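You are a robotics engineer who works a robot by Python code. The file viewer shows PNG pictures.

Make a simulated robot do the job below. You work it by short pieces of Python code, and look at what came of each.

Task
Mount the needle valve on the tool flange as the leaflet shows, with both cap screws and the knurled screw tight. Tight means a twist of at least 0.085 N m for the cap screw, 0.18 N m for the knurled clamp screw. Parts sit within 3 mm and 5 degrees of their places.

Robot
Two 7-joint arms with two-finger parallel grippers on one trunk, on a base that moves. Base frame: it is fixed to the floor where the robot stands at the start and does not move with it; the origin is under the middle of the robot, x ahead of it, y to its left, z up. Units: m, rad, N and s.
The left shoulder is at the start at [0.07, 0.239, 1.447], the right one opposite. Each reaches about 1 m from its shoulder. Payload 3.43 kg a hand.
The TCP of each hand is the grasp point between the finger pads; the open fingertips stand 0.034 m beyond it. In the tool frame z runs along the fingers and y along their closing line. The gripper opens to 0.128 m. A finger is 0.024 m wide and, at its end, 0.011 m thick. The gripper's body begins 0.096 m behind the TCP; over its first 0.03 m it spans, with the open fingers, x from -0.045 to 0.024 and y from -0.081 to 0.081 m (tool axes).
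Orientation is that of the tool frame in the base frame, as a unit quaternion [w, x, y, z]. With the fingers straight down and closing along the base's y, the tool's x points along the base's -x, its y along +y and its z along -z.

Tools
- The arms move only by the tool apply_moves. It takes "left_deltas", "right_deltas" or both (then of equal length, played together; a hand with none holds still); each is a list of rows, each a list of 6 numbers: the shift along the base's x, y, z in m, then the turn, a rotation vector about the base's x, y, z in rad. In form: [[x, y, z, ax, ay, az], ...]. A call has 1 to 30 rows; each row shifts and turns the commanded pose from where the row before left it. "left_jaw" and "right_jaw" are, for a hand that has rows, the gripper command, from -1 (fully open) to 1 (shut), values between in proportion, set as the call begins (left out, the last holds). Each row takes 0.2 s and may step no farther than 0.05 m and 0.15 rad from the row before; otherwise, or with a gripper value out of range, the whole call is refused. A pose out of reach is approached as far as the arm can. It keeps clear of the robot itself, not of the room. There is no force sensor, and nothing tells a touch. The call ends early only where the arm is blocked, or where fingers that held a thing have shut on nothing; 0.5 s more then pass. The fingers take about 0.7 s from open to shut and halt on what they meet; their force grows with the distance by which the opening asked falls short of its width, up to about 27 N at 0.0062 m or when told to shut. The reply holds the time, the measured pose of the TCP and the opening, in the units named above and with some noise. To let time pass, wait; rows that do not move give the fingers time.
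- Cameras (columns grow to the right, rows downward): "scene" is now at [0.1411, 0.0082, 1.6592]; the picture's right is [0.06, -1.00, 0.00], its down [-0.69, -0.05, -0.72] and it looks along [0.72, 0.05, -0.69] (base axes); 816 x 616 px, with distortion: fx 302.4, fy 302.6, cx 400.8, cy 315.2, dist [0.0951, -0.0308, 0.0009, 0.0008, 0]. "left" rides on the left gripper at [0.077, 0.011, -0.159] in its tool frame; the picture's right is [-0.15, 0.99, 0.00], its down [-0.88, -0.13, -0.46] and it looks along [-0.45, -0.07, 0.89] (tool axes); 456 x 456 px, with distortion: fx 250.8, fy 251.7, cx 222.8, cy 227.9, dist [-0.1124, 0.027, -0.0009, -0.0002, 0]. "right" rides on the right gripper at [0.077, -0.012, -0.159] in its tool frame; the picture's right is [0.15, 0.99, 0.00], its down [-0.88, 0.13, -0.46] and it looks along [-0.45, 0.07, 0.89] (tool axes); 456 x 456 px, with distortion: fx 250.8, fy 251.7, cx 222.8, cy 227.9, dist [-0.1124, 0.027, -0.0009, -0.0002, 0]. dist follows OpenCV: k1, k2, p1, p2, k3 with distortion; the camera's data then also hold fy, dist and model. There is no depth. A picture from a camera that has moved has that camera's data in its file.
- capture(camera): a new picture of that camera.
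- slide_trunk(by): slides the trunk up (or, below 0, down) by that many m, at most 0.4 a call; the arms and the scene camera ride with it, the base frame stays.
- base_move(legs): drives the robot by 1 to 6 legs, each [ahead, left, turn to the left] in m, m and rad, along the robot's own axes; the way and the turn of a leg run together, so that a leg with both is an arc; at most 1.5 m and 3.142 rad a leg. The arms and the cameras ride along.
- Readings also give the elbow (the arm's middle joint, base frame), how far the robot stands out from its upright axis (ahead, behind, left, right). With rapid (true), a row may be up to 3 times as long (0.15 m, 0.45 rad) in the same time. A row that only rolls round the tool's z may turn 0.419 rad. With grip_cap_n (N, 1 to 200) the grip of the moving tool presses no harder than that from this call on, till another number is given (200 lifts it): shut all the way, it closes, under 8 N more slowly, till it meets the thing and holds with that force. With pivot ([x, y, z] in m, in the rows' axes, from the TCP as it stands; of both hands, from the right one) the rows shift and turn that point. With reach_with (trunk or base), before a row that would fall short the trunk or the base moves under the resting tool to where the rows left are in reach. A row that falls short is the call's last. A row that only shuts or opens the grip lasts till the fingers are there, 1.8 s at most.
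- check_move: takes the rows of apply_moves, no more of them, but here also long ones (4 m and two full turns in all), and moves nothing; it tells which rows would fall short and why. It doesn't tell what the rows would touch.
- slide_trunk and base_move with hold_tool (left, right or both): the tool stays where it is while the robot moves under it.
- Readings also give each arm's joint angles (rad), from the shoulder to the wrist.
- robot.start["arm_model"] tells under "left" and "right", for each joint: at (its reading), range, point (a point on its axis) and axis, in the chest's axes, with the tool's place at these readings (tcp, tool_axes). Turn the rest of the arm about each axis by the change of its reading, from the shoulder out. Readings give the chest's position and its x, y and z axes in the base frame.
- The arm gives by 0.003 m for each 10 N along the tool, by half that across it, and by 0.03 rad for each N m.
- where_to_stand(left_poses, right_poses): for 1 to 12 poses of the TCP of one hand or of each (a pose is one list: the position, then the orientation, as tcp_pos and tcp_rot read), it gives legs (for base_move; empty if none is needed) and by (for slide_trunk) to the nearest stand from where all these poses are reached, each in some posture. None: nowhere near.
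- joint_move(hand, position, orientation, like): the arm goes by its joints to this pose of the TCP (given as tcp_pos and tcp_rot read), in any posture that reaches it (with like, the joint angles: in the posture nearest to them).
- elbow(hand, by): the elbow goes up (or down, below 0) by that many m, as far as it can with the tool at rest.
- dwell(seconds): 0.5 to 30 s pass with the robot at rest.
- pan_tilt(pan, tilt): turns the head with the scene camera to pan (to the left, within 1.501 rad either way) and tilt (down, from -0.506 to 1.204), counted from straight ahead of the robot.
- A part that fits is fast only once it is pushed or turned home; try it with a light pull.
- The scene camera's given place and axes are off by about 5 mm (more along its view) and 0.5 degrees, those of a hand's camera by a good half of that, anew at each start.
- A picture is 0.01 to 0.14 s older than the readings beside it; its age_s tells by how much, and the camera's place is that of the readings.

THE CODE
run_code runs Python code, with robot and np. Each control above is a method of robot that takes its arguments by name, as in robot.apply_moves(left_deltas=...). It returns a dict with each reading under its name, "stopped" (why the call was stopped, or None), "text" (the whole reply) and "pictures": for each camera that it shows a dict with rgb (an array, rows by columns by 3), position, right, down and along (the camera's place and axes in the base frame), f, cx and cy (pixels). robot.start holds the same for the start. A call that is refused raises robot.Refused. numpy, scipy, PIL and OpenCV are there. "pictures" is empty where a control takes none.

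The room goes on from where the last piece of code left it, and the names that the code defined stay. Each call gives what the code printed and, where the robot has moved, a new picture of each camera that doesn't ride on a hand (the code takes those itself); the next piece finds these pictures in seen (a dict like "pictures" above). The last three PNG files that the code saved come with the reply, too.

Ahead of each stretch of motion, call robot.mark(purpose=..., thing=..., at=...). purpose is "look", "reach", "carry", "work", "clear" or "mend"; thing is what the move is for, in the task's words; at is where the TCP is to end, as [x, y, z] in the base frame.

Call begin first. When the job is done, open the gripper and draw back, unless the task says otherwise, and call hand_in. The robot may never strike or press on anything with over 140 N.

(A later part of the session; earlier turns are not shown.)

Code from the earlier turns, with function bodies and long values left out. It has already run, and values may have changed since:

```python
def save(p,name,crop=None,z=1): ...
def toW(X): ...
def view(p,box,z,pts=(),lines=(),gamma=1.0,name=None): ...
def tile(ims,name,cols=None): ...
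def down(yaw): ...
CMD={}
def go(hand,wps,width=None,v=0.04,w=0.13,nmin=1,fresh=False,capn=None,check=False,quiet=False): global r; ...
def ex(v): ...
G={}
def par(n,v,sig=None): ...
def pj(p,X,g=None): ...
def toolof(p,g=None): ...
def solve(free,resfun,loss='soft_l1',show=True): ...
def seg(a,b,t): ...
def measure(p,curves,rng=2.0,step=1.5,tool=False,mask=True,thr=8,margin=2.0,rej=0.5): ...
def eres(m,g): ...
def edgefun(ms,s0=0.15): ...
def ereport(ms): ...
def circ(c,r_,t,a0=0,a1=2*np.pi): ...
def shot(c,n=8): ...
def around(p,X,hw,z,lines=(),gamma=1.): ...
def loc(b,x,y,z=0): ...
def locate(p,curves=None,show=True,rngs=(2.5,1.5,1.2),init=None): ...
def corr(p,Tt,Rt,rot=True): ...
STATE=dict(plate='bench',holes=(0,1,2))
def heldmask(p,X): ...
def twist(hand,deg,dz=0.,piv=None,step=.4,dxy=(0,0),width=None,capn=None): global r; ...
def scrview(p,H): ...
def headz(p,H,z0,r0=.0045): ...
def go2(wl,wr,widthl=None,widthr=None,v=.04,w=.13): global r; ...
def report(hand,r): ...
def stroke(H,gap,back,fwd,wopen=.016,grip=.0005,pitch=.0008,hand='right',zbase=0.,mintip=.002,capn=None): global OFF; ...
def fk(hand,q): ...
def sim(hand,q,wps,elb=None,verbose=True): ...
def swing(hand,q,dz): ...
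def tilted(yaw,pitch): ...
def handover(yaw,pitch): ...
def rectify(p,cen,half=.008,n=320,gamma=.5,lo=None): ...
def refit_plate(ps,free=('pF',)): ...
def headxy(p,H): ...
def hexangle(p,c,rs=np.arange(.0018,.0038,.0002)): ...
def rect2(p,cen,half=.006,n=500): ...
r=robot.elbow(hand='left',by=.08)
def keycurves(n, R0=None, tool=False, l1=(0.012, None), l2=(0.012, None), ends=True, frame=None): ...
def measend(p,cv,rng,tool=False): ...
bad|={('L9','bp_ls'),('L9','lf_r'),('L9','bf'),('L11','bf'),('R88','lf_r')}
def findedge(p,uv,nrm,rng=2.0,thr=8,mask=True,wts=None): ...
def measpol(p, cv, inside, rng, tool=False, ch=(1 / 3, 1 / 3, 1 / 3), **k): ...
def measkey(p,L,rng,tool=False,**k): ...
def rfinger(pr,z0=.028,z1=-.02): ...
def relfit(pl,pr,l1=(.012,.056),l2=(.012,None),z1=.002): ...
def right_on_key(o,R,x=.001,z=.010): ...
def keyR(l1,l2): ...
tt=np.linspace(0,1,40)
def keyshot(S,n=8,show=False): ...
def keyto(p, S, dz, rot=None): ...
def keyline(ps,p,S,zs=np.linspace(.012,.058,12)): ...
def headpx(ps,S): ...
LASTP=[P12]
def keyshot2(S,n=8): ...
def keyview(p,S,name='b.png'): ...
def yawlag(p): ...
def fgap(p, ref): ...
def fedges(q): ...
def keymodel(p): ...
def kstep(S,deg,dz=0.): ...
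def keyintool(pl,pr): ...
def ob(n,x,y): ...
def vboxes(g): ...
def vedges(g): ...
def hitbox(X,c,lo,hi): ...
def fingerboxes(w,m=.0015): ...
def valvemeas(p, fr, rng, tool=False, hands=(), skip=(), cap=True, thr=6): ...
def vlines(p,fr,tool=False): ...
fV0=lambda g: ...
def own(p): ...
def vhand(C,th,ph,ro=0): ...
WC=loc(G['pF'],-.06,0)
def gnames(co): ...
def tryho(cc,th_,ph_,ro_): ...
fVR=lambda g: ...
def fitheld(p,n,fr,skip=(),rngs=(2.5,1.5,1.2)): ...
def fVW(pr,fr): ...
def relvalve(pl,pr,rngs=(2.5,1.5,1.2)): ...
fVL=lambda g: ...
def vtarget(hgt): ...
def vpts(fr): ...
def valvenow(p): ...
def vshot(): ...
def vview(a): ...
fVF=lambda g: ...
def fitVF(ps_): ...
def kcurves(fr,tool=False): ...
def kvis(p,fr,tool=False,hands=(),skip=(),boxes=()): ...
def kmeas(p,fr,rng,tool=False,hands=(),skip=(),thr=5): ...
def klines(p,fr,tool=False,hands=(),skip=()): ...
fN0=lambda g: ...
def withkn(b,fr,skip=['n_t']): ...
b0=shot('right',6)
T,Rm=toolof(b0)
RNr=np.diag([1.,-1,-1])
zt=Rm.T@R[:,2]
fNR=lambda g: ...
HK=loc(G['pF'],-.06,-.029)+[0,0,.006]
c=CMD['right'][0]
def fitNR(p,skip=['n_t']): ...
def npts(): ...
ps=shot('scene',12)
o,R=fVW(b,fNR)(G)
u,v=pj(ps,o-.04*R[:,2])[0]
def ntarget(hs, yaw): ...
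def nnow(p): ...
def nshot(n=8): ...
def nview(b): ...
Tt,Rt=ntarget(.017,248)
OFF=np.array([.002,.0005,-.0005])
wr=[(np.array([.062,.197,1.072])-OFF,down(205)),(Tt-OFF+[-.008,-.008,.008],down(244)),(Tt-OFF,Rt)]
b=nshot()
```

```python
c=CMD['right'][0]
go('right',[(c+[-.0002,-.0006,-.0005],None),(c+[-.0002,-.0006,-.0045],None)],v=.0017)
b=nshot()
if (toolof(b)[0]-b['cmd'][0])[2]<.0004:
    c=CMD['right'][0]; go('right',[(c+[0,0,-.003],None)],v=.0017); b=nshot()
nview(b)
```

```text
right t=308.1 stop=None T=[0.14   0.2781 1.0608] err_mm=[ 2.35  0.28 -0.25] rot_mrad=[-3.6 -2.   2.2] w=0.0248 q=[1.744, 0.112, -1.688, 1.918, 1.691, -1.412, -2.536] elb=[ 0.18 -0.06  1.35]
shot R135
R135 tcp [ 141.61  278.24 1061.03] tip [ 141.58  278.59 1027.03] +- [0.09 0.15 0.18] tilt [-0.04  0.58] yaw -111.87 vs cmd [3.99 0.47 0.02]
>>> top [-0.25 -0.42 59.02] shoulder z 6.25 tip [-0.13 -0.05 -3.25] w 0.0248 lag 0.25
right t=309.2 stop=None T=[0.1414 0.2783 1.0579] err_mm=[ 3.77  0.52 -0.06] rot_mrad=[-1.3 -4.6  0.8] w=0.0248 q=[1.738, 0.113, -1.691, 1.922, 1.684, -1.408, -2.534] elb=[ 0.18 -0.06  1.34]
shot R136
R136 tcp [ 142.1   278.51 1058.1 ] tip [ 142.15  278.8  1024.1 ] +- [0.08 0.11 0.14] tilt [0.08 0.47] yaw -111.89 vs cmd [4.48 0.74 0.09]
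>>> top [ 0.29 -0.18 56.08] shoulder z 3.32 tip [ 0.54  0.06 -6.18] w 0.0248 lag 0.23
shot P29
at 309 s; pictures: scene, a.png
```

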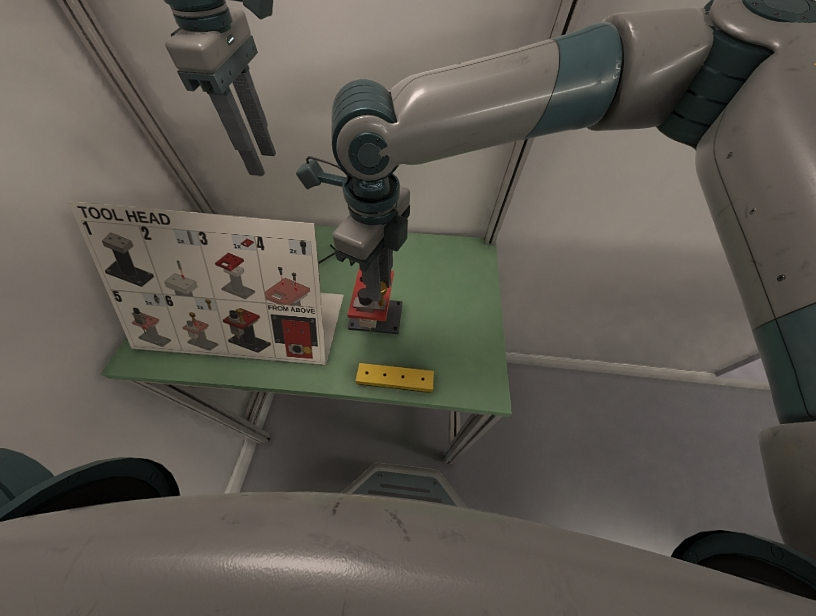

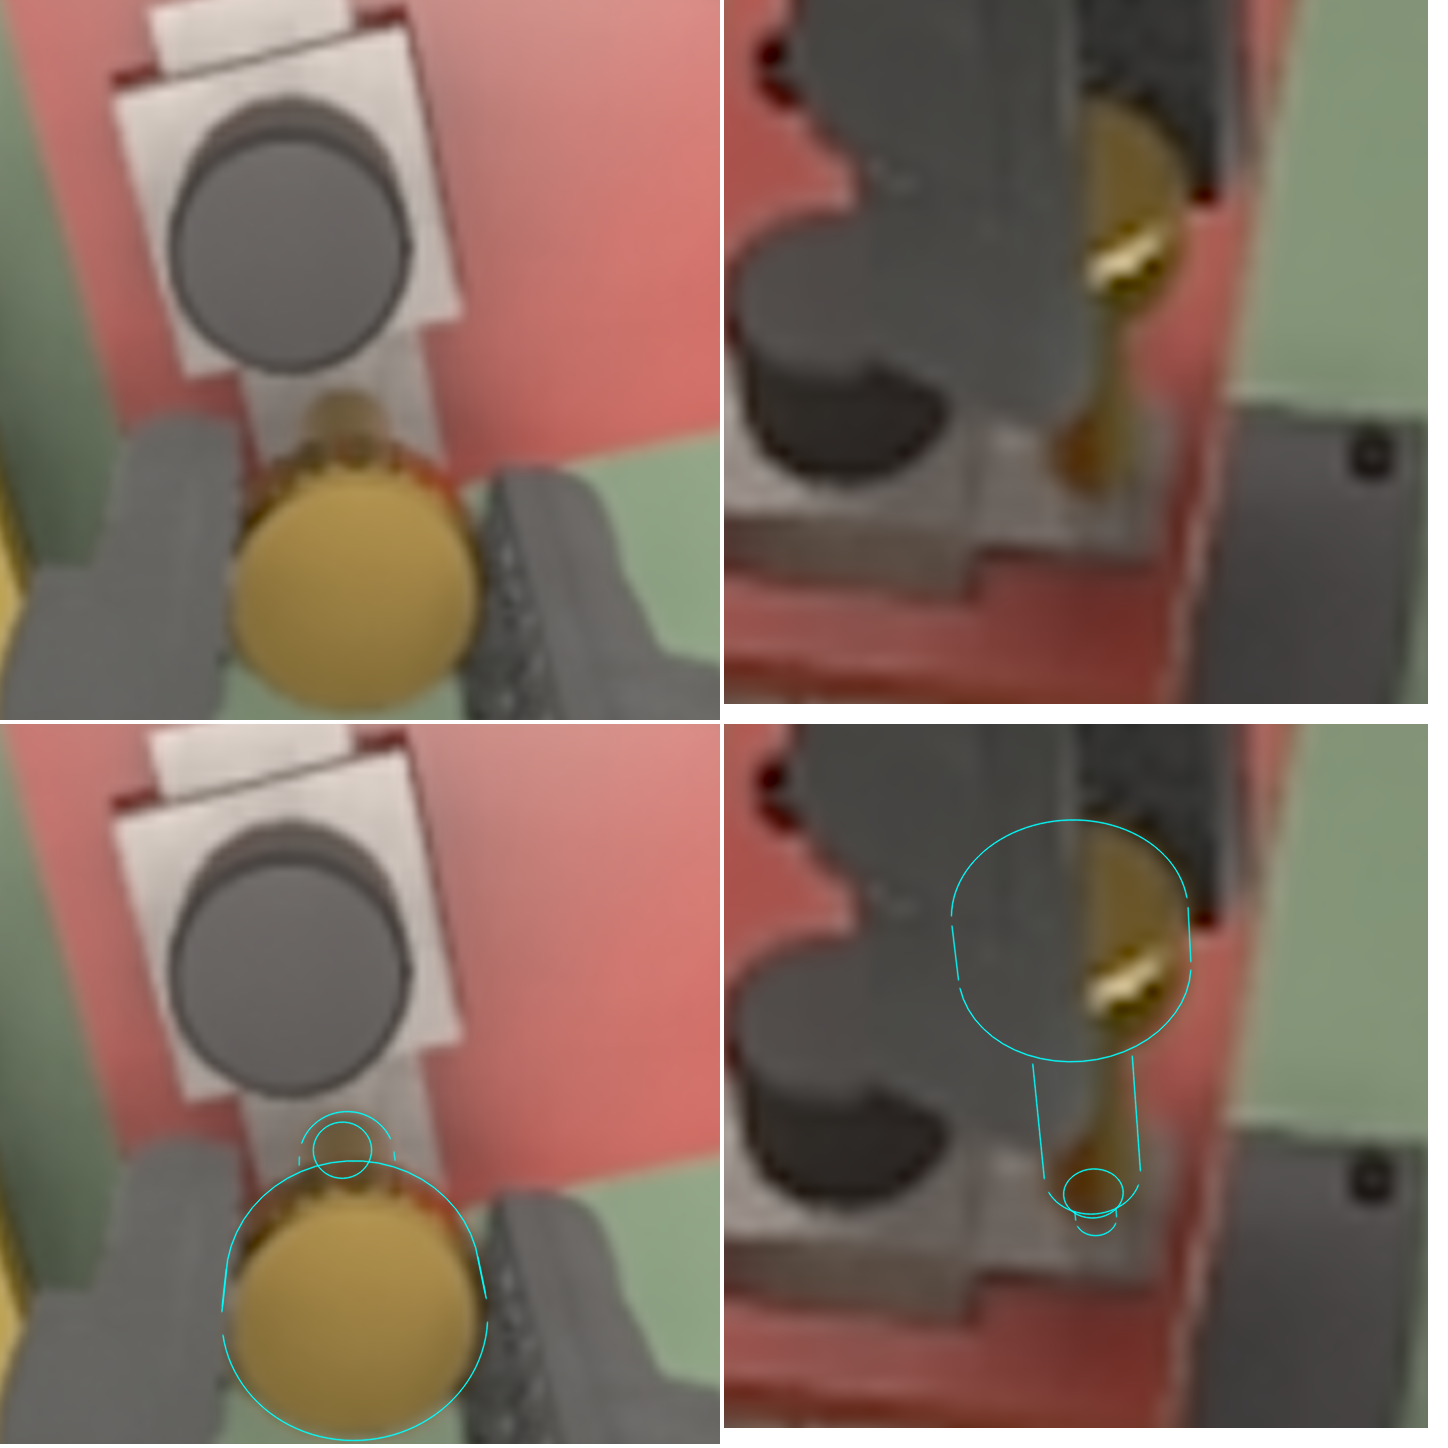

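```python
c=CMD['right'][0]; go('right',[(c+[-.0003,0,-.002],None)],v=.0015); b=nshot()
```

```text
right t=309.8 stop=None T=[0.1414 0.2784 1.058 ] err_mm=[4.05 0.61 1.95] rot_mrad=[-1.5 -5.   0.7] w=0.0248 q=[1.738, 0.113, -1.691, 1.92, 1.684, -1.408, -2.534] elb=[ 0.18 -0.06  1.34]
shot R137
R137 tcp [ 142.05  278.53 1058.13] tip [ 142.12  278.82 1024.13] +- [0.08 0.11 0.15] tilt [0.12 0.48] yaw -111.89 vs cmd [4.73 0.76 2.12]
>>> top [ 0.25 -0.16 56.11] shoulder z 3.35 tip [ 0.54  0.09 -6.15] w 0.0248 lag 0.23
at 310 s; pictures: scene
```

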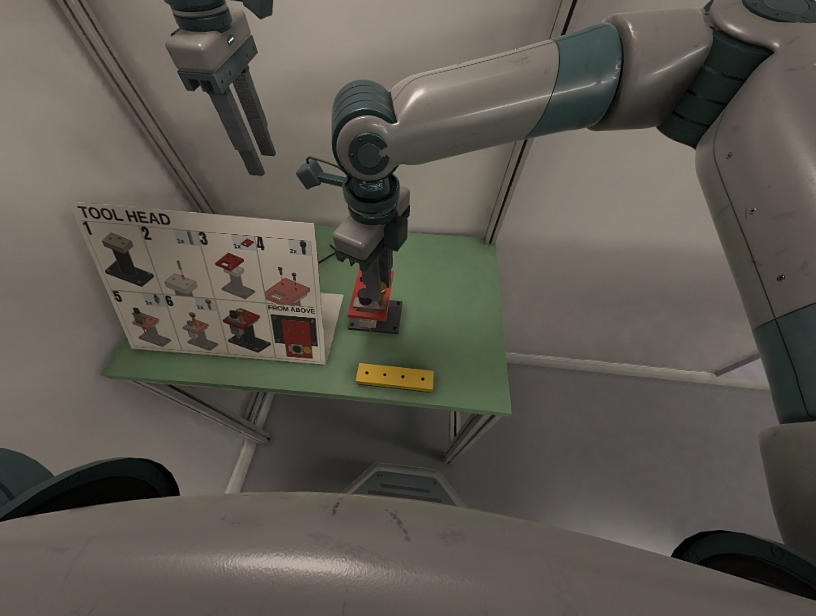

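```python
robot.mark(purpose='work',thing='knurled clamp screw',at=list(toW(HK+[0,0,.0735])))
twist('right',-330,dz=-.0002,piv=[-.0006,.0002,.07],step=.41)
b=nshot(); ereport(b['ms']); fitNR(b); nnow(b); nview(b)
```

```text
right t=313.5 stop=None T=[0.1427 0.279  1.0562] err_mm=[5.7  1.33 0.35] rot_mrad=[-1.1 -2.8 -5.4] w=0.0248 q=[2.19, -0.065, -2.185, 1.92, 2.087, -0.827, 3.025] elb=[0.11 0.01 1.51]
shot R138
R138 tcp [ 142.17  278.12 1056.29] tip [ 142.13  278.54 1022.29] +- [0.09 0.16 0.15] tilt [-0.07  0.7 ] yaw -82.1 vs cmd [5.17 0.41 0.48]
>>> top [ 0.55 -0.5  54.27] shoulder z 1.51 tip [ 0.75  0.12 -7.99] w 0.0248 lag 0.01

R138: tray_f(69) +0.32/0.27  tray_r(14) +0.11/0.06  bp_bs(11) +0.13/0.14  bf(76) -0.13/0.14  lf_r(78) -0.05/0.12  lf_b(27) -0.02/0.08  pF_of(42) -0.06/0.08  pF_ob(45) -0.14/0.05  pF_or(14) -0.03/0.05  
NR [-0.42 -0.06 20.38  1.83 -9.48] +- [0.14 0.09 0.27 2.96 2.9 ]

R138: n_near(18) -0.02/0.29  n_far1(14) -0.01/0.20  n_far2(10) -0.01/0.08  n_se(11) +0.02/0.07  
>>> top [ 0.43 -0.47 54.5 ] shoulder z 1.73 tip [ 0.33 -0.3  -7.77] w 0.0248 lag 0.01
shot P30
at 313 s; pictures: scene, a.png
```

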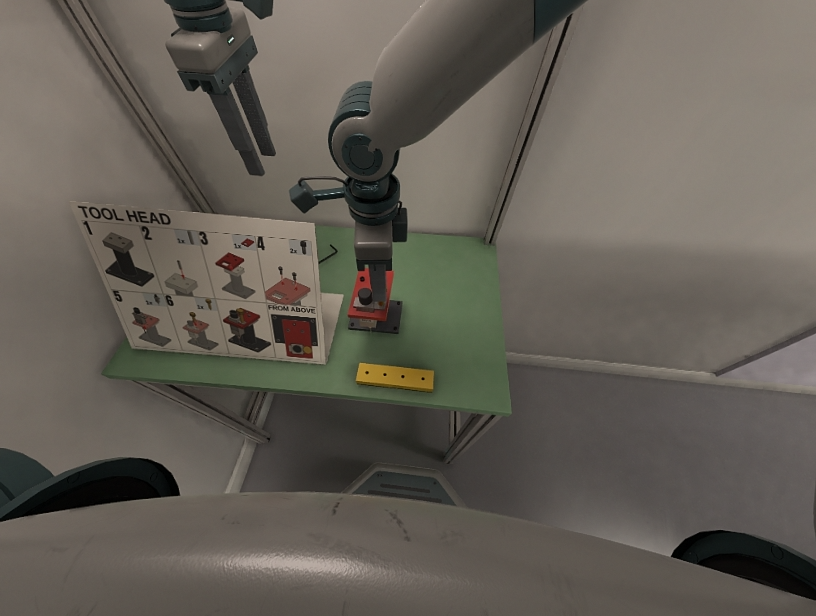

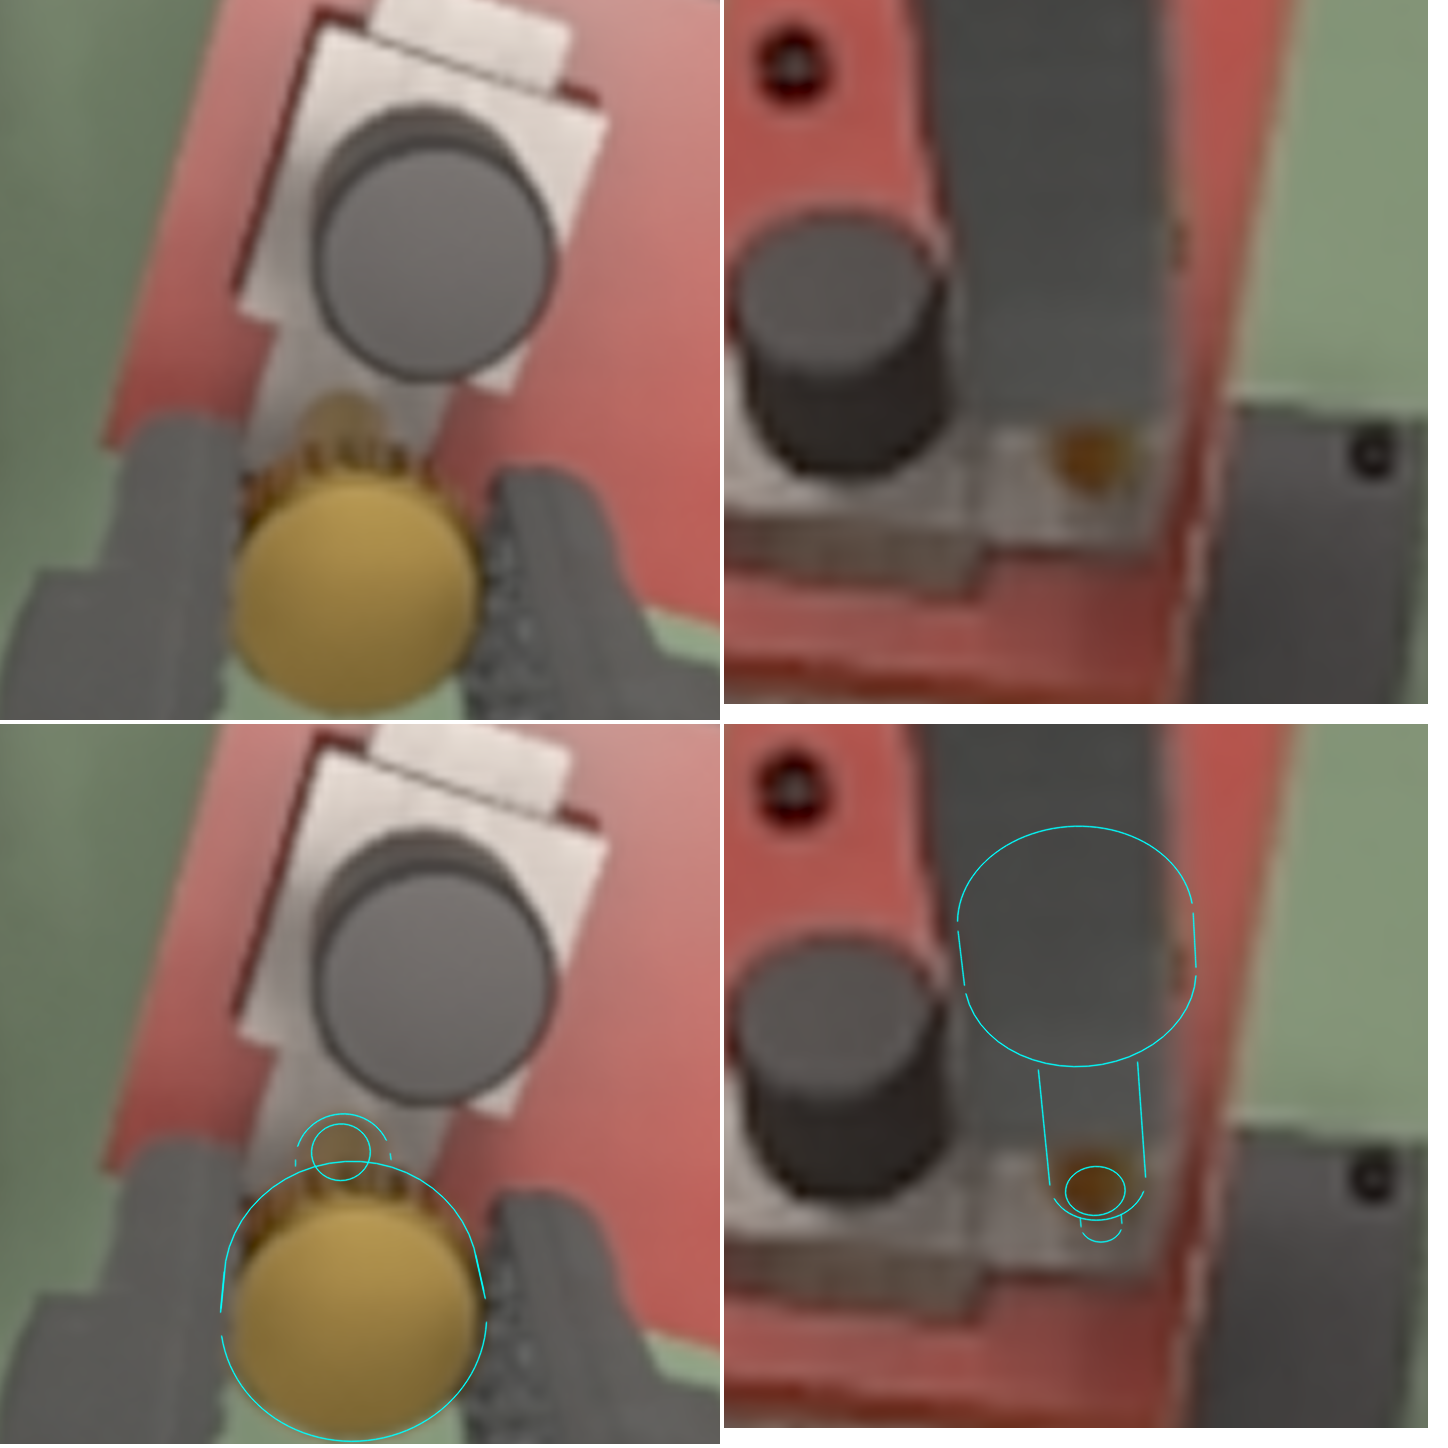

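```python
c=CMD['right'][0]; go('right',[(c+[-.0004,0,.002],None)],v=.003); b=nshot()
```

```text
right t=313.8 stop=None T=[0.1427 0.2791 1.0562] err_mm=[ 6.15  1.34 -1.64] rot_mrad=[-1.3 -2.9 -6.5] w=0.0248 q=[2.19, -0.065, -2.185, 1.92, 2.089, -0.826, 3.026] elb=[0.11 0.01 1.51]
shot R139
R139 tcp [ 142.15  278.1  1056.23] tip [ 142.11  278.52 1022.23] +- [0.09 0.16 0.15] tilt [-0.06  0.71] yaw -82.37 vs cmd [ 5.55  0.38 -1.58]
>>> top [ 0.41 -0.49 54.44] shoulder z 1.67 tip [ 0.31 -0.32 -7.83] w 0.0248 lag -0.25
at 314 s; pictures: scene
```

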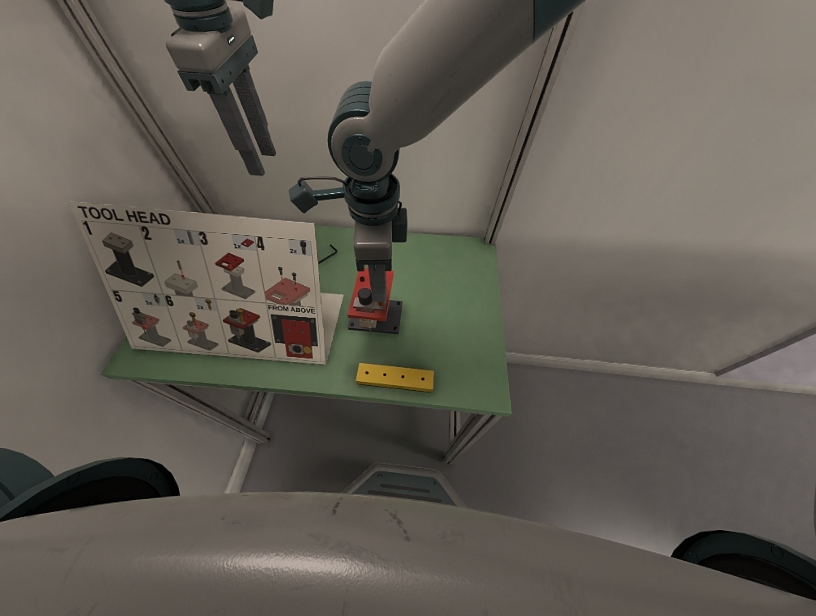

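```python
b=nshot(4); assert b['sh'][2]<.0021
par('NF',list(HK+[0,0,.0544])+[0,0],[.0007,.0007,.002,.003,.003]); fNF=lambda g:(g['NF'][:3],ex(np.r_[g['NF'][3:],0]))
def fitNF(p):
    for rng in(1.8,1.2):
        ms=kmeas(p,fNF,rng,hands=[own(p)],skip=['n_t'])
        for k in range(2):
            solve(['NF'],edgefun(ms),show=False)
            for m in ms: m['w']=1/np.sqrt(1+np.mean(eres(m,G)**2)/.3**2)
    print('>>> head',np.round((G['NF'][:3]-HK)*1e3,2),'tilt',np.round(G['NF'][3:]*1e3,1))
def rewind(back,gap):
    global OFF
    want=HK+[.0002,-.0001,gap+G['ND'][4]+.0203]; tgt=want-OFF
    go('right',[(np.r_[CMD['right'][0][:2],tgt[2]],None)],width=.036)
    d=tgt-CMD['right'][0]; twist('right',back,dxy=d[:2],step=.41)
    a0=shot('right',6); heldmask(a0,npts()); T0,_=locate(a0,show=False); fitNF(a0); new=T0-CMD['right'][0]
    assert np.linalg.norm(new-OFF)<.003
    OFF=OFF+.7*(new-OFF)
    go('right',[(want-OFF,None)],width=0)
    return nshot(6)
OFF=np.array([.0048,.0005,-.0002])
a=rewind(330,.0016)
twist('right',-312,dz=-.0008,step=.41)
b=nshot(); print('adv',round((toolof(a)[0]-toolof(b)[0])[2]*1e3,2)); fitNF(b)
```

```text
shot R140
R140 tcp [ 142.15  278.08 1056.23] tip [ 142.11  278.51 1022.23] +- [0.09 0.16 0.15] tilt [-0.06  0.72] yaw -82.37 vs cmd [ 5.55  0.37 -1.57]
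>>> top [ 0.41 -0.5  54.44] shoulder z 1.67 tip [ 0.32 -0.33 -7.83] w 0.0248 lag -0.25
right t=314.6 stop=None T=[0.141  0.2793 1.0563] err_mm=[ 4.37  1.6  -0.02] rot_mrad=[-2.  -0.3  1.3] w=0.0354 q=[2.187, -0.066, -2.185, 1.92, 2.087, -0.827, 3.019] elb=[0.11 0.01 1.51]
right t=318.2 stop=None T=[0.1401 0.2784 1.0567] err_mm=[2.99 0.63 0.42] rot_mrad=[-7.5 -4.6 -0.1] w=0.0354 q=[1.754, 0.106, -1.712, 1.922, 1.693, -1.393, -2.529] elb=[ 0.18 -0.05  1.35]
shot R141
R141 tcp [ 140.81  277.71 1056.34] tip [ 140.88  277.88 1022.34] +- [0.08 0.15 0.17] tilt [0.11 0.27] yaw -112.23 vs cmd [ 3.7  -0.1   0.07]
>>> head [ 0.45 -0.17 55.3 ] tilt [0.6 1.1]
right t=318.8 stop=None T=[0.1414 0.2772 1.056 ] err_mm=[ 3.54 -0.99 -0.11] rot_mrad=[-7.9 -7.2 -1. ] w=0.0248 q=[1.754, 0.106, -1.712, 1.92, 1.691, -1.393, -2.529] elb=[ 0.17 -0.06  1.35]
shot R142
R142 tcp [ 141.86  277.29 1056.27] tip [ 141.98  277.44 1022.27] +- [0.08 0.15 0.18] tilt [0.21 0.25] yaw -112.07 vs cmd [ 3.98 -0.95  0.17]
>>> top [ 0.   -1.4  54.48] shoulder z 1.71 tip [-0.1  -1.63 -7.79] w 0.0248 lag 0.05
right t=322.4 stop=None T=[0.1416 0.278  1.0557] err_mm=[ 3.75 -0.23  0.45] rot_mrad=[-5.8 -5.8 -3. ] w=0.0248 q=[2.138, -0.037, -2.135, 1.918, 2.018, -0.892, 2.756] elb=[ 0.12 -0.    1.49]
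shot R143
R143 tcp [ 142.54  277.98 1055.22] tip [ 142.6   278.18 1021.22] +- [0.21 0.09 0.16] tilt [0.1  0.33] yaw -63.94 vs cmd [ 4.66 -0.25 -0.08]
>>> top [ 0.99 -0.72 53.43] shoulder z 0.66 tip [ 1.26 -0.95 -8.84] w 0.0248 lag 0.18
adv 1.05
>>> head [ 0.63  0.07 53.16] tilt [-2.5  1.3]
at 322 s; pictures: scene
```

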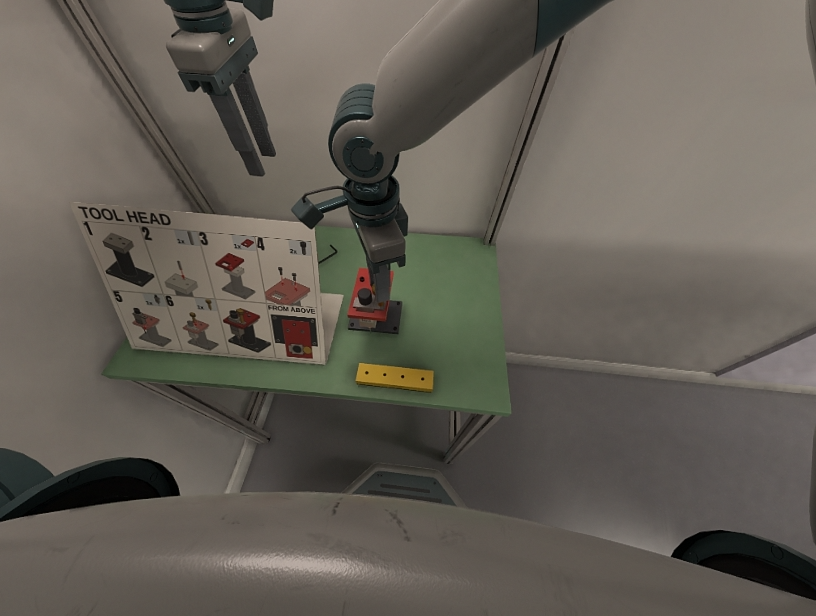

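```python
OFF=np.array([.0038,-.0005,.0001])
a=rewind(312,.0007)
for dg in(200,56,56):
    twist('right',-dg,dz=-.0008*dg/360,step=.41)
    b=nshot(); print('adv',round((toolof(a)[0]-toolof(b)[0])[2]*1e3,2))
    if yawlag(b)>.65: break
fitNF(b)
```

```text
right t=323.2 stop=None T=[0.141  0.2793 1.0542] err_mm=[ 3.12  1.04 -0.91] rot_mrad=[-8.3 -4.9 -2.7] w=0.0362 q=[2.138, -0.04, -2.135, 1.916, 2.018, -0.89, 2.761] elb=[0.12 0.   1.49]
right t=326.7 stop=None T=[0.1414 0.2795 1.0538] err_mm=[ 3.28  0.68 -1.26] rot_mrad=[-8.6 -3.8  1. ] w=0.0362 q=[1.751, 0.105, -1.712, 1.916, 1.693, -1.395, -2.534] elb=[ 0.18 -0.05  1.35]
shot R144
R144 tcp [ 141.17  278.65 1054.08] tip [ 141.21  278.8  1020.08] +- [0.08 0.15 0.17] tilt [0.07 0.24] yaw -112.23 vs cmd [ 3.06 -0.16 -1.  ]
>>> head [ 0.52 -0.28 54.07] tilt [0.4 1.4]
right t=327.5 stop=None T=[0.1419 0.2782 1.0553] err_mm=[ 3.28 -0.34 -0.58] rot_mrad=[-4.7 -1.   2.4] w=0.0251 q=[1.749, 0.11, -1.71, 1.918, 1.691, -1.391, -2.536] elb=[ 0.17 -0.06  1.35]
shot R145
R145 tcp [ 142.21  278.55 1054.79] tip [ 142.17  278.73 1020.79] +- [0.08 0.11 0.14] tilt [-0.07  0.31] yaw -111.95 vs cmd [ 3.59 -0.03 -1.06]
>>> top [ 0.26 -0.12 53.  ] shoulder z 0.23 tip [-0.14 -0.29 -9.27] w 0.0251 lag 0.17
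right t=330.1 stop=None T=[0.1409 0.2791 1.0547] err_mm=[ 2.29  0.53 -0.75] rot_mrad=[ 0.5 -5.7 -1.1] w=0.0251 q=[1.936, 0.065, -1.916, 1.922, 1.817, -1.147, 0.913] elb=[ 0.16 -0.04  1.42]
shot R146
R146 tcp [ 141.69  278.88 1054.04] tip [ 141.79  279.15 1020.04] +- [0.18 0.15 0.13] tilt [0.17 0.46] yaw 48.13 vs cmd [ 3.06  0.31 -1.36]
>>> top [ 0.37  0.9  52.26] shoulder z -0.5 tip [  1.04   1.77 -10.  ] w 0.0251 lag 0.25
adv 0.75
right t=331.5 stop=None T=[0.1412 0.2785 1.0546] err_mm=[ 2.61 -0.11 -0.73] rot_mrad=[-0.8 -3.   4.8] w=0.0251 q=[2.018, 0.03, -2.007, 1.918, 1.89, -1.042, 1.848] elb=[ 0.15 -0.03  1.45]
shot R147
R147 tcp [ 141.88  278.58 1053.81] tip [ 141.88  278.88 1019.81] +- [0.21 0.08 0.13] tilt [-0.01  0.51] yaw -7.77 vs cmd [ 3.26  0.   -1.47]
>>> top [ 0.58  0.22 52.02] shoulder z -0.74 tip [  1.14   0.58 -10.24] w 0.0251 lag 0.35
adv 0.98
right t=332.9 stop=None T=[0.1405 0.2784 1.0544] err_mm=[ 1.89 -0.2  -0.74] rot_mrad=[-3.6 -1.6  3.3] w=0.0251 q=[2.129, -0.031, -2.128, 1.92, 2.007, -0.897, 2.758] elb=[ 0.12 -0.    1.49]
shot R148
R148 tcp [ 142.11  278.57 1053.8 ] tip [ 142.1   278.86 1019.8 ] +- [0.2  0.09 0.16] tilt [-0.02  0.49] yaw -63.79 vs cmd [ 3.48 -0.   -1.36]
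>>> top [ 0.52 -0.07 52.01] shoulder z -0.76 tip [  0.66  -0.13 -10.26] w 0.0251 lag 0.33
adv 0.99
>>> head [ 0.45  0.26 53.23] tilt [-2.   2.1]
at 333 s; pictures: scene
```

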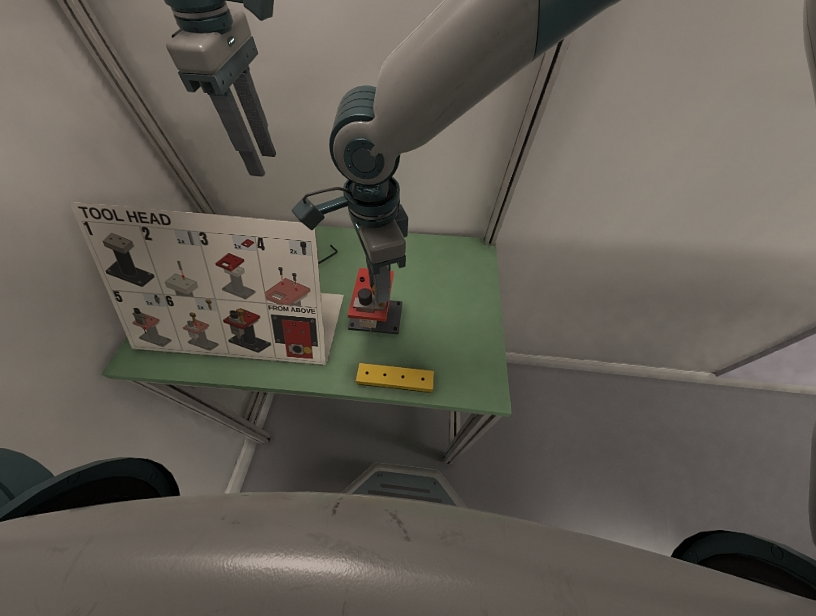

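```python
OFF=np.array([.0034,-.0001,-.0009])
a=rewind(312,.0001)
for dg in(45,45,45,45,45,45,40):
    twist('right',-dg,dz=-.001*dg/360,step=.3)
    b=nshot(); print('adv',round((toolof(a)[0]-toolof(b)[0])[2]*1e3,2))
    if yawlag(b)>.65: break
fitNF(b); nview(b)
```

```text
right t=333.5 stop=None T=[0.1408 0.279  1.0571] err_mm=[2.13 0.43 1.65] rot_mrad=[-3.5 -2.1  2.2] w=0.0361 q=[2.131, -0.03, -2.124, 1.92, 2.011, -0.901, 2.756] elb=[ 0.12 -0.    1.49]
right t=337.1 stop=None T=[0.1404 0.2781 1.056 ] err_mm=[ 1.91 -0.28  0.54] rot_mrad=[-3.8  0.7  0.2] w=0.0361 q=[1.752, 0.11, -1.71, 1.915, 1.698, -1.389, -2.541] elb=[ 0.17 -0.06  1.35]
shot R149
R149 tcp [ 142.14  277.86 1055.27] tip [ 142.09  278.21 1021.27] +- [0.08 0.15 0.18] tilt [-0.09  0.59] yaw -112.19 vs cmd [ 3.63 -0.55 -0.21]
>>> head [ 0.53 -0.48 52.78] tilt [-0.4  0.8]
right t=337.7 stop=None T=[0.1419 0.2781 1.0554] err_mm=[ 3.55 -0.61  0.45] rot_mrad=[-5.4  0.7  0.6] w=0.0249 q=[1.752, 0.108, -1.71, 1.915, 1.7, -1.391, -2.543] elb=[ 0.17 -0.06  1.35]
shot R150
R150 tcp [ 142.46  278.21 1055.82] tip [ 142.3   278.49 1021.83] +- [0.08 0.15 0.18] tilt [-0.27  0.46] yaw -111.92 vs cmd [ 4.11 -0.52  0.83]
>>> top [ 0.43 -0.4  54.04] shoulder z 1.27 tip [-0.19 -0.41 -8.23] w 0.0249 lag 0.2
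right t=339.1 stop=None T=[0.1415 0.2782 1.0577] err_mm=[ 3.13 -0.54  2.85] rot_mrad=[-8.4  2.7  2.9] w=0.0249 q=[1.772, 0.103, -1.737, 1.913, 1.71, -1.363, -1.759] elb=[ 0.17 -0.05  1.36]
shot R151
R151 tcp [ 142.31  278.49 1056.1 ] tip [ 142.22  278.63 1022.1 ] +- [0.08 0.06 0.13] tilt [-0.14  0.24] yaw -156.53 vs cmd [ 3.96 -0.24  1.23]
>>> top [ 0.13  0.05 54.32] shoulder z 1.55 tip [-0.61  0.19 -7.95] w 0.0249 lag 0.59
adv -0.28
right t=340.4 stop=None T=[0.1419 0.2775 1.0559] err_mm=[ 3.54 -1.24  1.18] rot_mrad=[-5.3  0.8 -5.8] w=0.0249 q=[1.806, 0.101, -1.77, 1.916, 1.733, -1.321, -0.974] elb=[ 0.17 -0.05  1.37]
shot R152
R152 tcp [ 142.25  278.28 1055.52] tip [ 142.13  278.52 1021.52] +- [0.08 0.08 0.16] tilt [-0.2  0.4] yaw 157.81 vs cmd [ 3.9  -0.45  0.78]
>>> top [ 0.1   0.23 53.74] shoulder z 0.98 tip [-0.62  0.99 -8.52] w 0.0249 lag -0.08
adv 0.3
right t=341.9 stop=None T=[0.142  0.2785 1.0571] err_mm=[ 3.67 -0.22  2.44] rot_mrad=[-0.5  1.7 -0.2] w=0.0249 q=[1.848, 0.093, -1.82, 1.916, 1.759, -1.262, -0.202] elb=[ 0.17 -0.05  1.39]
shot R153
R153 tcp [ 142.08  278.28 1055.42] tip [ 141.94  278.64 1021.42] +- [0.09 0.15 0.16] tilt [-0.23  0.61] yaw 112.97 vs cmd [ 3.73 -0.45  0.8 ]
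>>> top [ 0.18  0.5  53.64] shoulder z 0.88 tip [-0.2   1.75 -8.61] w 0.0249 lag 0.09
adv 0.4
right t=343.3 stop=None T=[0.1415 0.278  1.0563] err_mm=[ 3.2  -0.72  1.81] rot_mrad=[ 1.4 -5.1 -3.8] w=0.0249 q=[1.902, 0.075, -1.88, 1.922, 1.792, -1.19, 0.574] elb=[ 0.16 -0.04  1.41]
shot R154
R154 tcp [ 141.56  277.89 1055.42] tip [ 141.64  278.29 1021.43] +- [0.1  0.12 0.17] tilt [0.13 0.69] yaw 67.99 vs cmd [ 3.21 -0.84  0.93]
>>> top [ 0.11  0.09 53.64] shoulder z 0.89 tip [ 0.58  1.34 -8.61] w 0.0249 lag 0.11
adv 0.4
right t=344.7 stop=None T=[0.1419 0.2779 1.0559] err_mm=[ 3.55 -0.8   1.5 ] rot_mrad=[-2.3 -4.   4. ] w=0.0249 q=[1.958, 0.056, -1.937, 1.92, 1.838, -1.124, 1.337] elb=[ 0.15 -0.03  1.43]
shot R155
R155 tcp [ 141.47  278.58 1055.28] tip [ 141.55  278.84 1021.29] +- [0.22 0.16 0.15] tilt [0.13 0.43] yaw 23.18 vs cmd [ 3.12 -0.15  0.91]
>>> top [ 0.22  0.43 53.5 ] shoulder z 0.74 tip [ 0.95  1.03 -8.76] w 0.0249 lag 0.3
adv 0.54
right t=346.1 stop=None T=[0.1395 0.2795 1.0566] err_mm=[1.11 0.81 2.34] rot_mrad=[-2.6 -3.9 -0.3] w=0.0249 q=[2.039, 0.021, -2.023, 1.918, 1.909, -1.023, 2.087] elb=[ 0.14 -0.02  1.45]
shot R156
R156 tcp [ 141.42  278.69 1055.18] tip [ 141.54  278.94 1021.19] +- [0.25 0.08 0.16] tilt [0.19 0.41] yaw -21.93 vs cmd [ 3.07 -0.04  0.94]
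>>> top [ 0.15  0.21 53.4 ] shoulder z 0.63 tip [ 0.86  0.33 -8.87] w 0.0249 lag 0.19
adv 0.64
right t=347.5 stop=None T=[0.1416 0.2792 1.0551] err_mm=[3.28 0.51 1.01] rot_mrad=[-1.5 -5.1 -0.2] w=0.0248 q=[2.108, -0.017, -2.1, 1.92, 1.981, -0.929, 2.747] elb=[ 0.13 -0.01  1.48]
shot R157
R157 tcp [ 141.97  278.69 1054.93] tip [ 142.03  278.98 1020.93] +- [0.21 0.09 0.16] tilt [0.1  0.48] yaw -62.07 vs cmd [ 3.62 -0.04  0.8 ]
>>> top [ 0.44  0.05 53.14] shoulder z 0.38 tip [ 0.72 -0.   -9.12] w 0.0248 lag 0.04
adv 0.89
>>> head [ 0.61 -0.15 51.35] tilt [-0.2  1.3]
shot P31
at 348 s; pictures: scene, a.png
```

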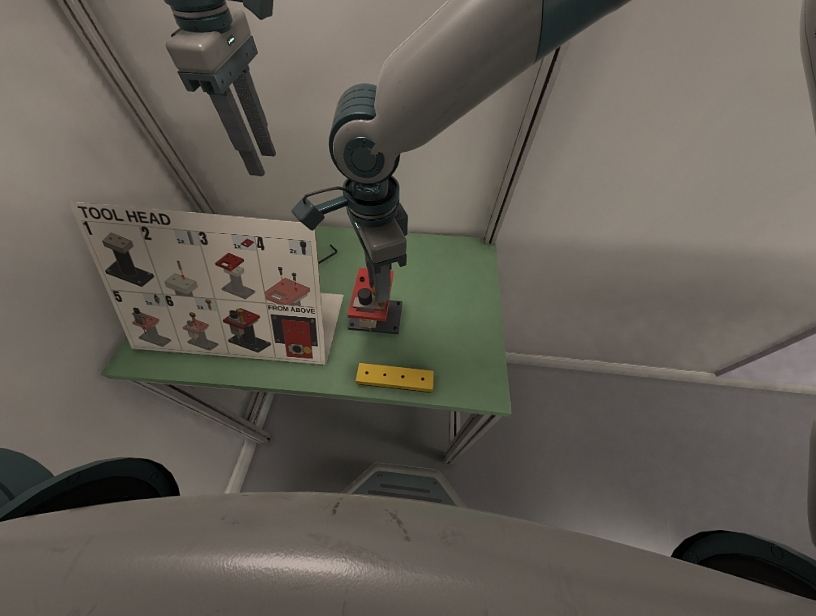

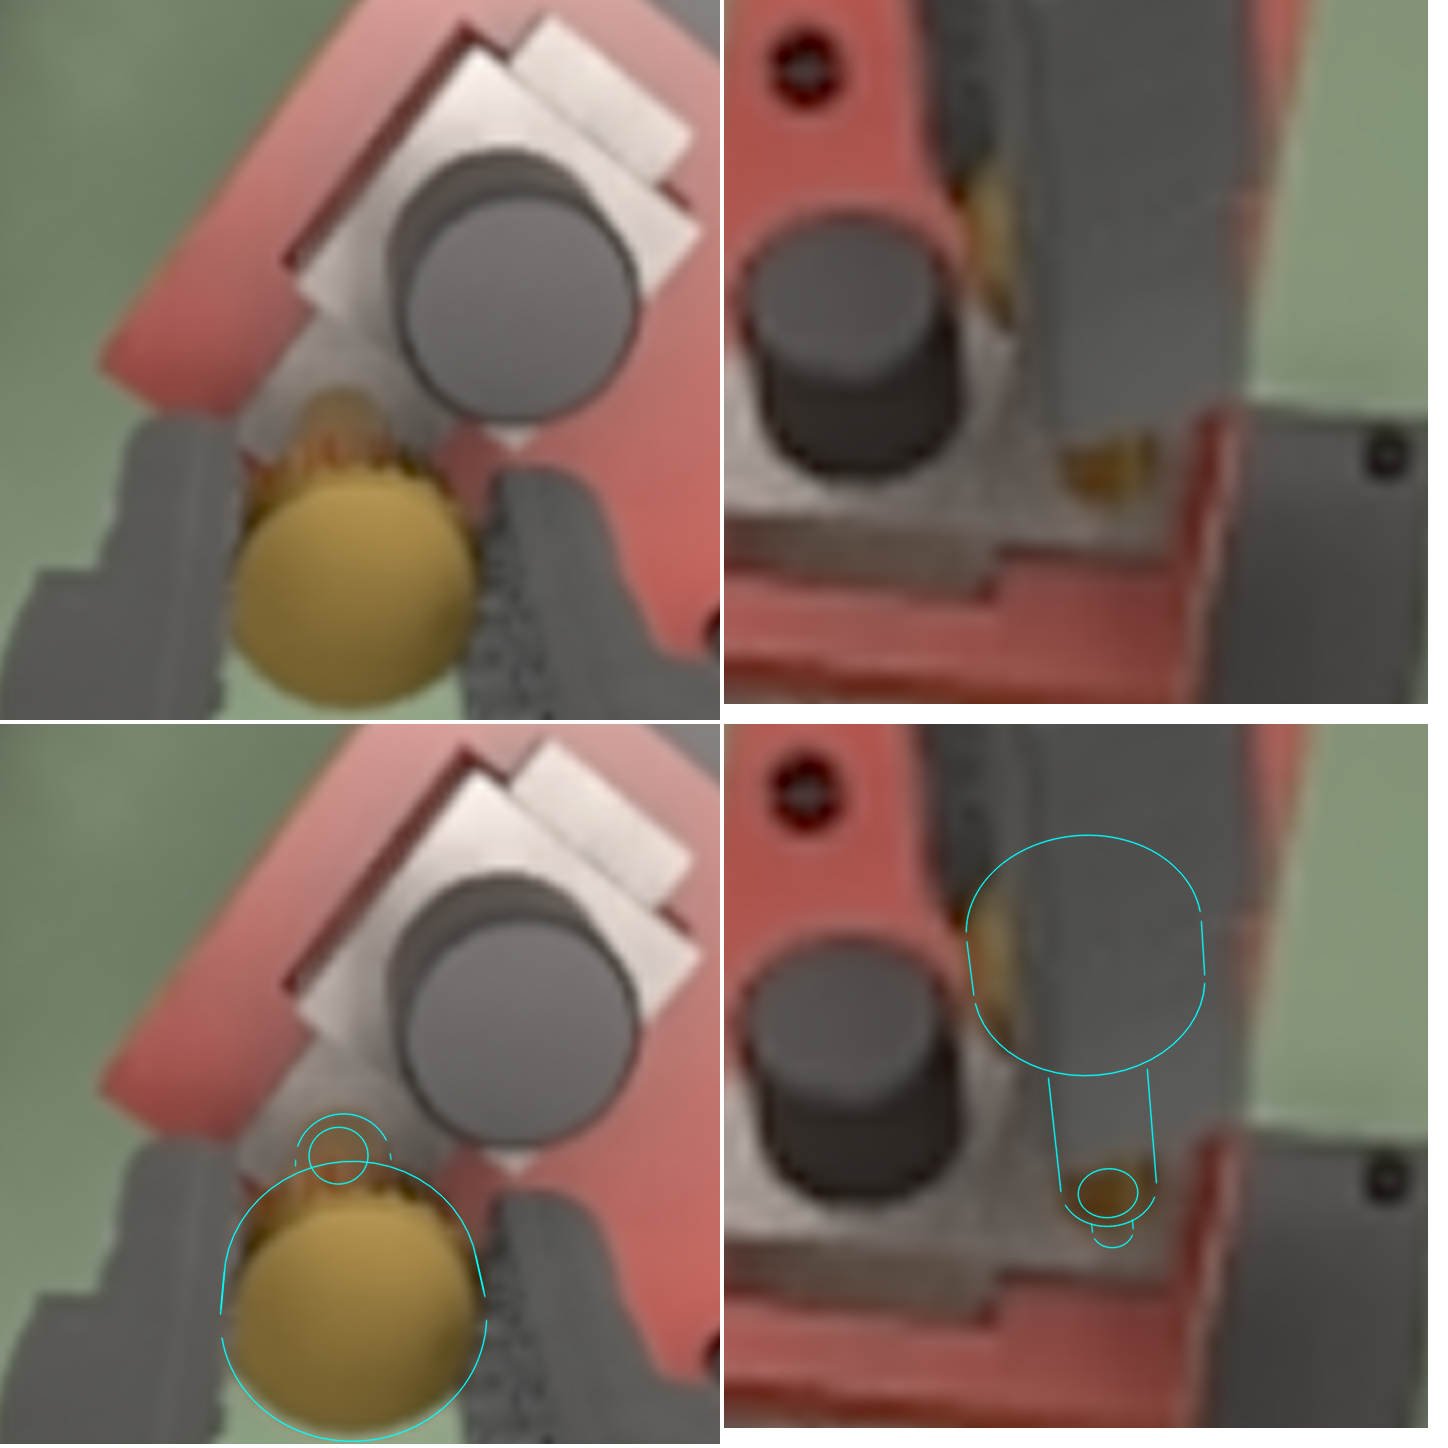

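```python
groups=[[R138,R139,R140,R141,R142],[R143,R144,R145],[R146,R147],[R148,R149,R150],[R151,R152,R153],[R154,R155],[R156,R157]]
par('NJ',[HK[0],HK[1]]+[HK[2]+x for x in(.0544,.0535,.053,.0527,.0525,.052,.0518)],.003)
frs=[(lambda g,i=i:(np.r_[g['NJ'][:2],g['NJ'][2+i]],np.eye(3))) for i in range(len(groups))]
for rng in(1.8,1.2):
    ms=sum([kmeas(q,frs[i],rng,hands=[own(q)],skip=['n_t','n_near']) for i,gq in enumerate(groups) for q in gq],[])
    for k in range(2):
        solve(['NJ'],edgefun(ms),show=False)
        for m in ms: m['w']=1/np.sqrt(1+np.mean(eres(m,G)**2)/.3**2)
print(np.round((G['NJ']-np.r_[HK[:2],[HK[2]]*7])*1e3,2))
# lug top height from oblique and overhead views
par('LG',[WC[0],WC[1]-.038,HK[2],G['pF'][3],.011],[.002,.002,.002,.02,.001])
def lugc(g,a,b,t): return seg(loc(g['LG'],a[0]*g['LG'][4],a[1]),loc(g['LG'],b[0]*g['LG'][4],b[1]),t)
LC=[('lg_e',lambda g,t,p:lugc(g,(-1,0),(1,0),t)),('lg_f',lambda g,t,p:lugc(g,(-1,0),(-1,.02),t)),('lg_b',lambda g,t,p:lugc(g,(1,0),(1,.02),t))]
for rng in(2,1.2):
    ms=measure(R129,LC,rng=rng,mask=False)+measure(R132,LC,rng=rng,mask=False)+measure(L44,LC[1:],rng=rng,mask=False)+measure(R133,LC[2:],rng=rng,mask=False)
    solve(['LG'],edgefun(ms),show=rng<2)
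ereport(ms); print('lug top above plate',(G['LG'][2]-G['pF'][2])*1e3)
tile([around(q,HK,40,8,lines=[fn(G,tt,q) for n,fn in LC]+[LC[0][1](G,tt,q)*[1,1,0]+[0,0,G['pF'][2]]],gamma=.8) for q in(R129,R132)],'a.png')
tile([view(q,(205,175,255,230),7,gamma=.7) for q in(R150,R151,R152,R153,R154,R155,R156,R157)],'b.png',cols=4)
```

```text
[ 0.32  0.1  55.69 54.3  53.75 53.73 53.23 51.71 51.94]
LG [141.97 270.41 978.91  -3.69  11.18] +- [0.05 0.27 0.45 2.97 0.04]

R129: lg_e(28) +0.02/0.10  lg_f(18) +0.02/0.12  lg_b(20) +0.01/0.11  
R132: lg_e(26) -0.02/0.10  lg_f(17) -0.06/0.12  lg_b(18) +0.03/0.09  
L44: lg_f(13) +0.05/0.09  lg_b(13) -0.02/0.09  
R133: lg_b(9) -0.05/0.08  
lug top above plate 3.5010926816035903
R129 origin -4 59; R132 origin 9 58;
at 348 s; pictures: a.png, b.png
```

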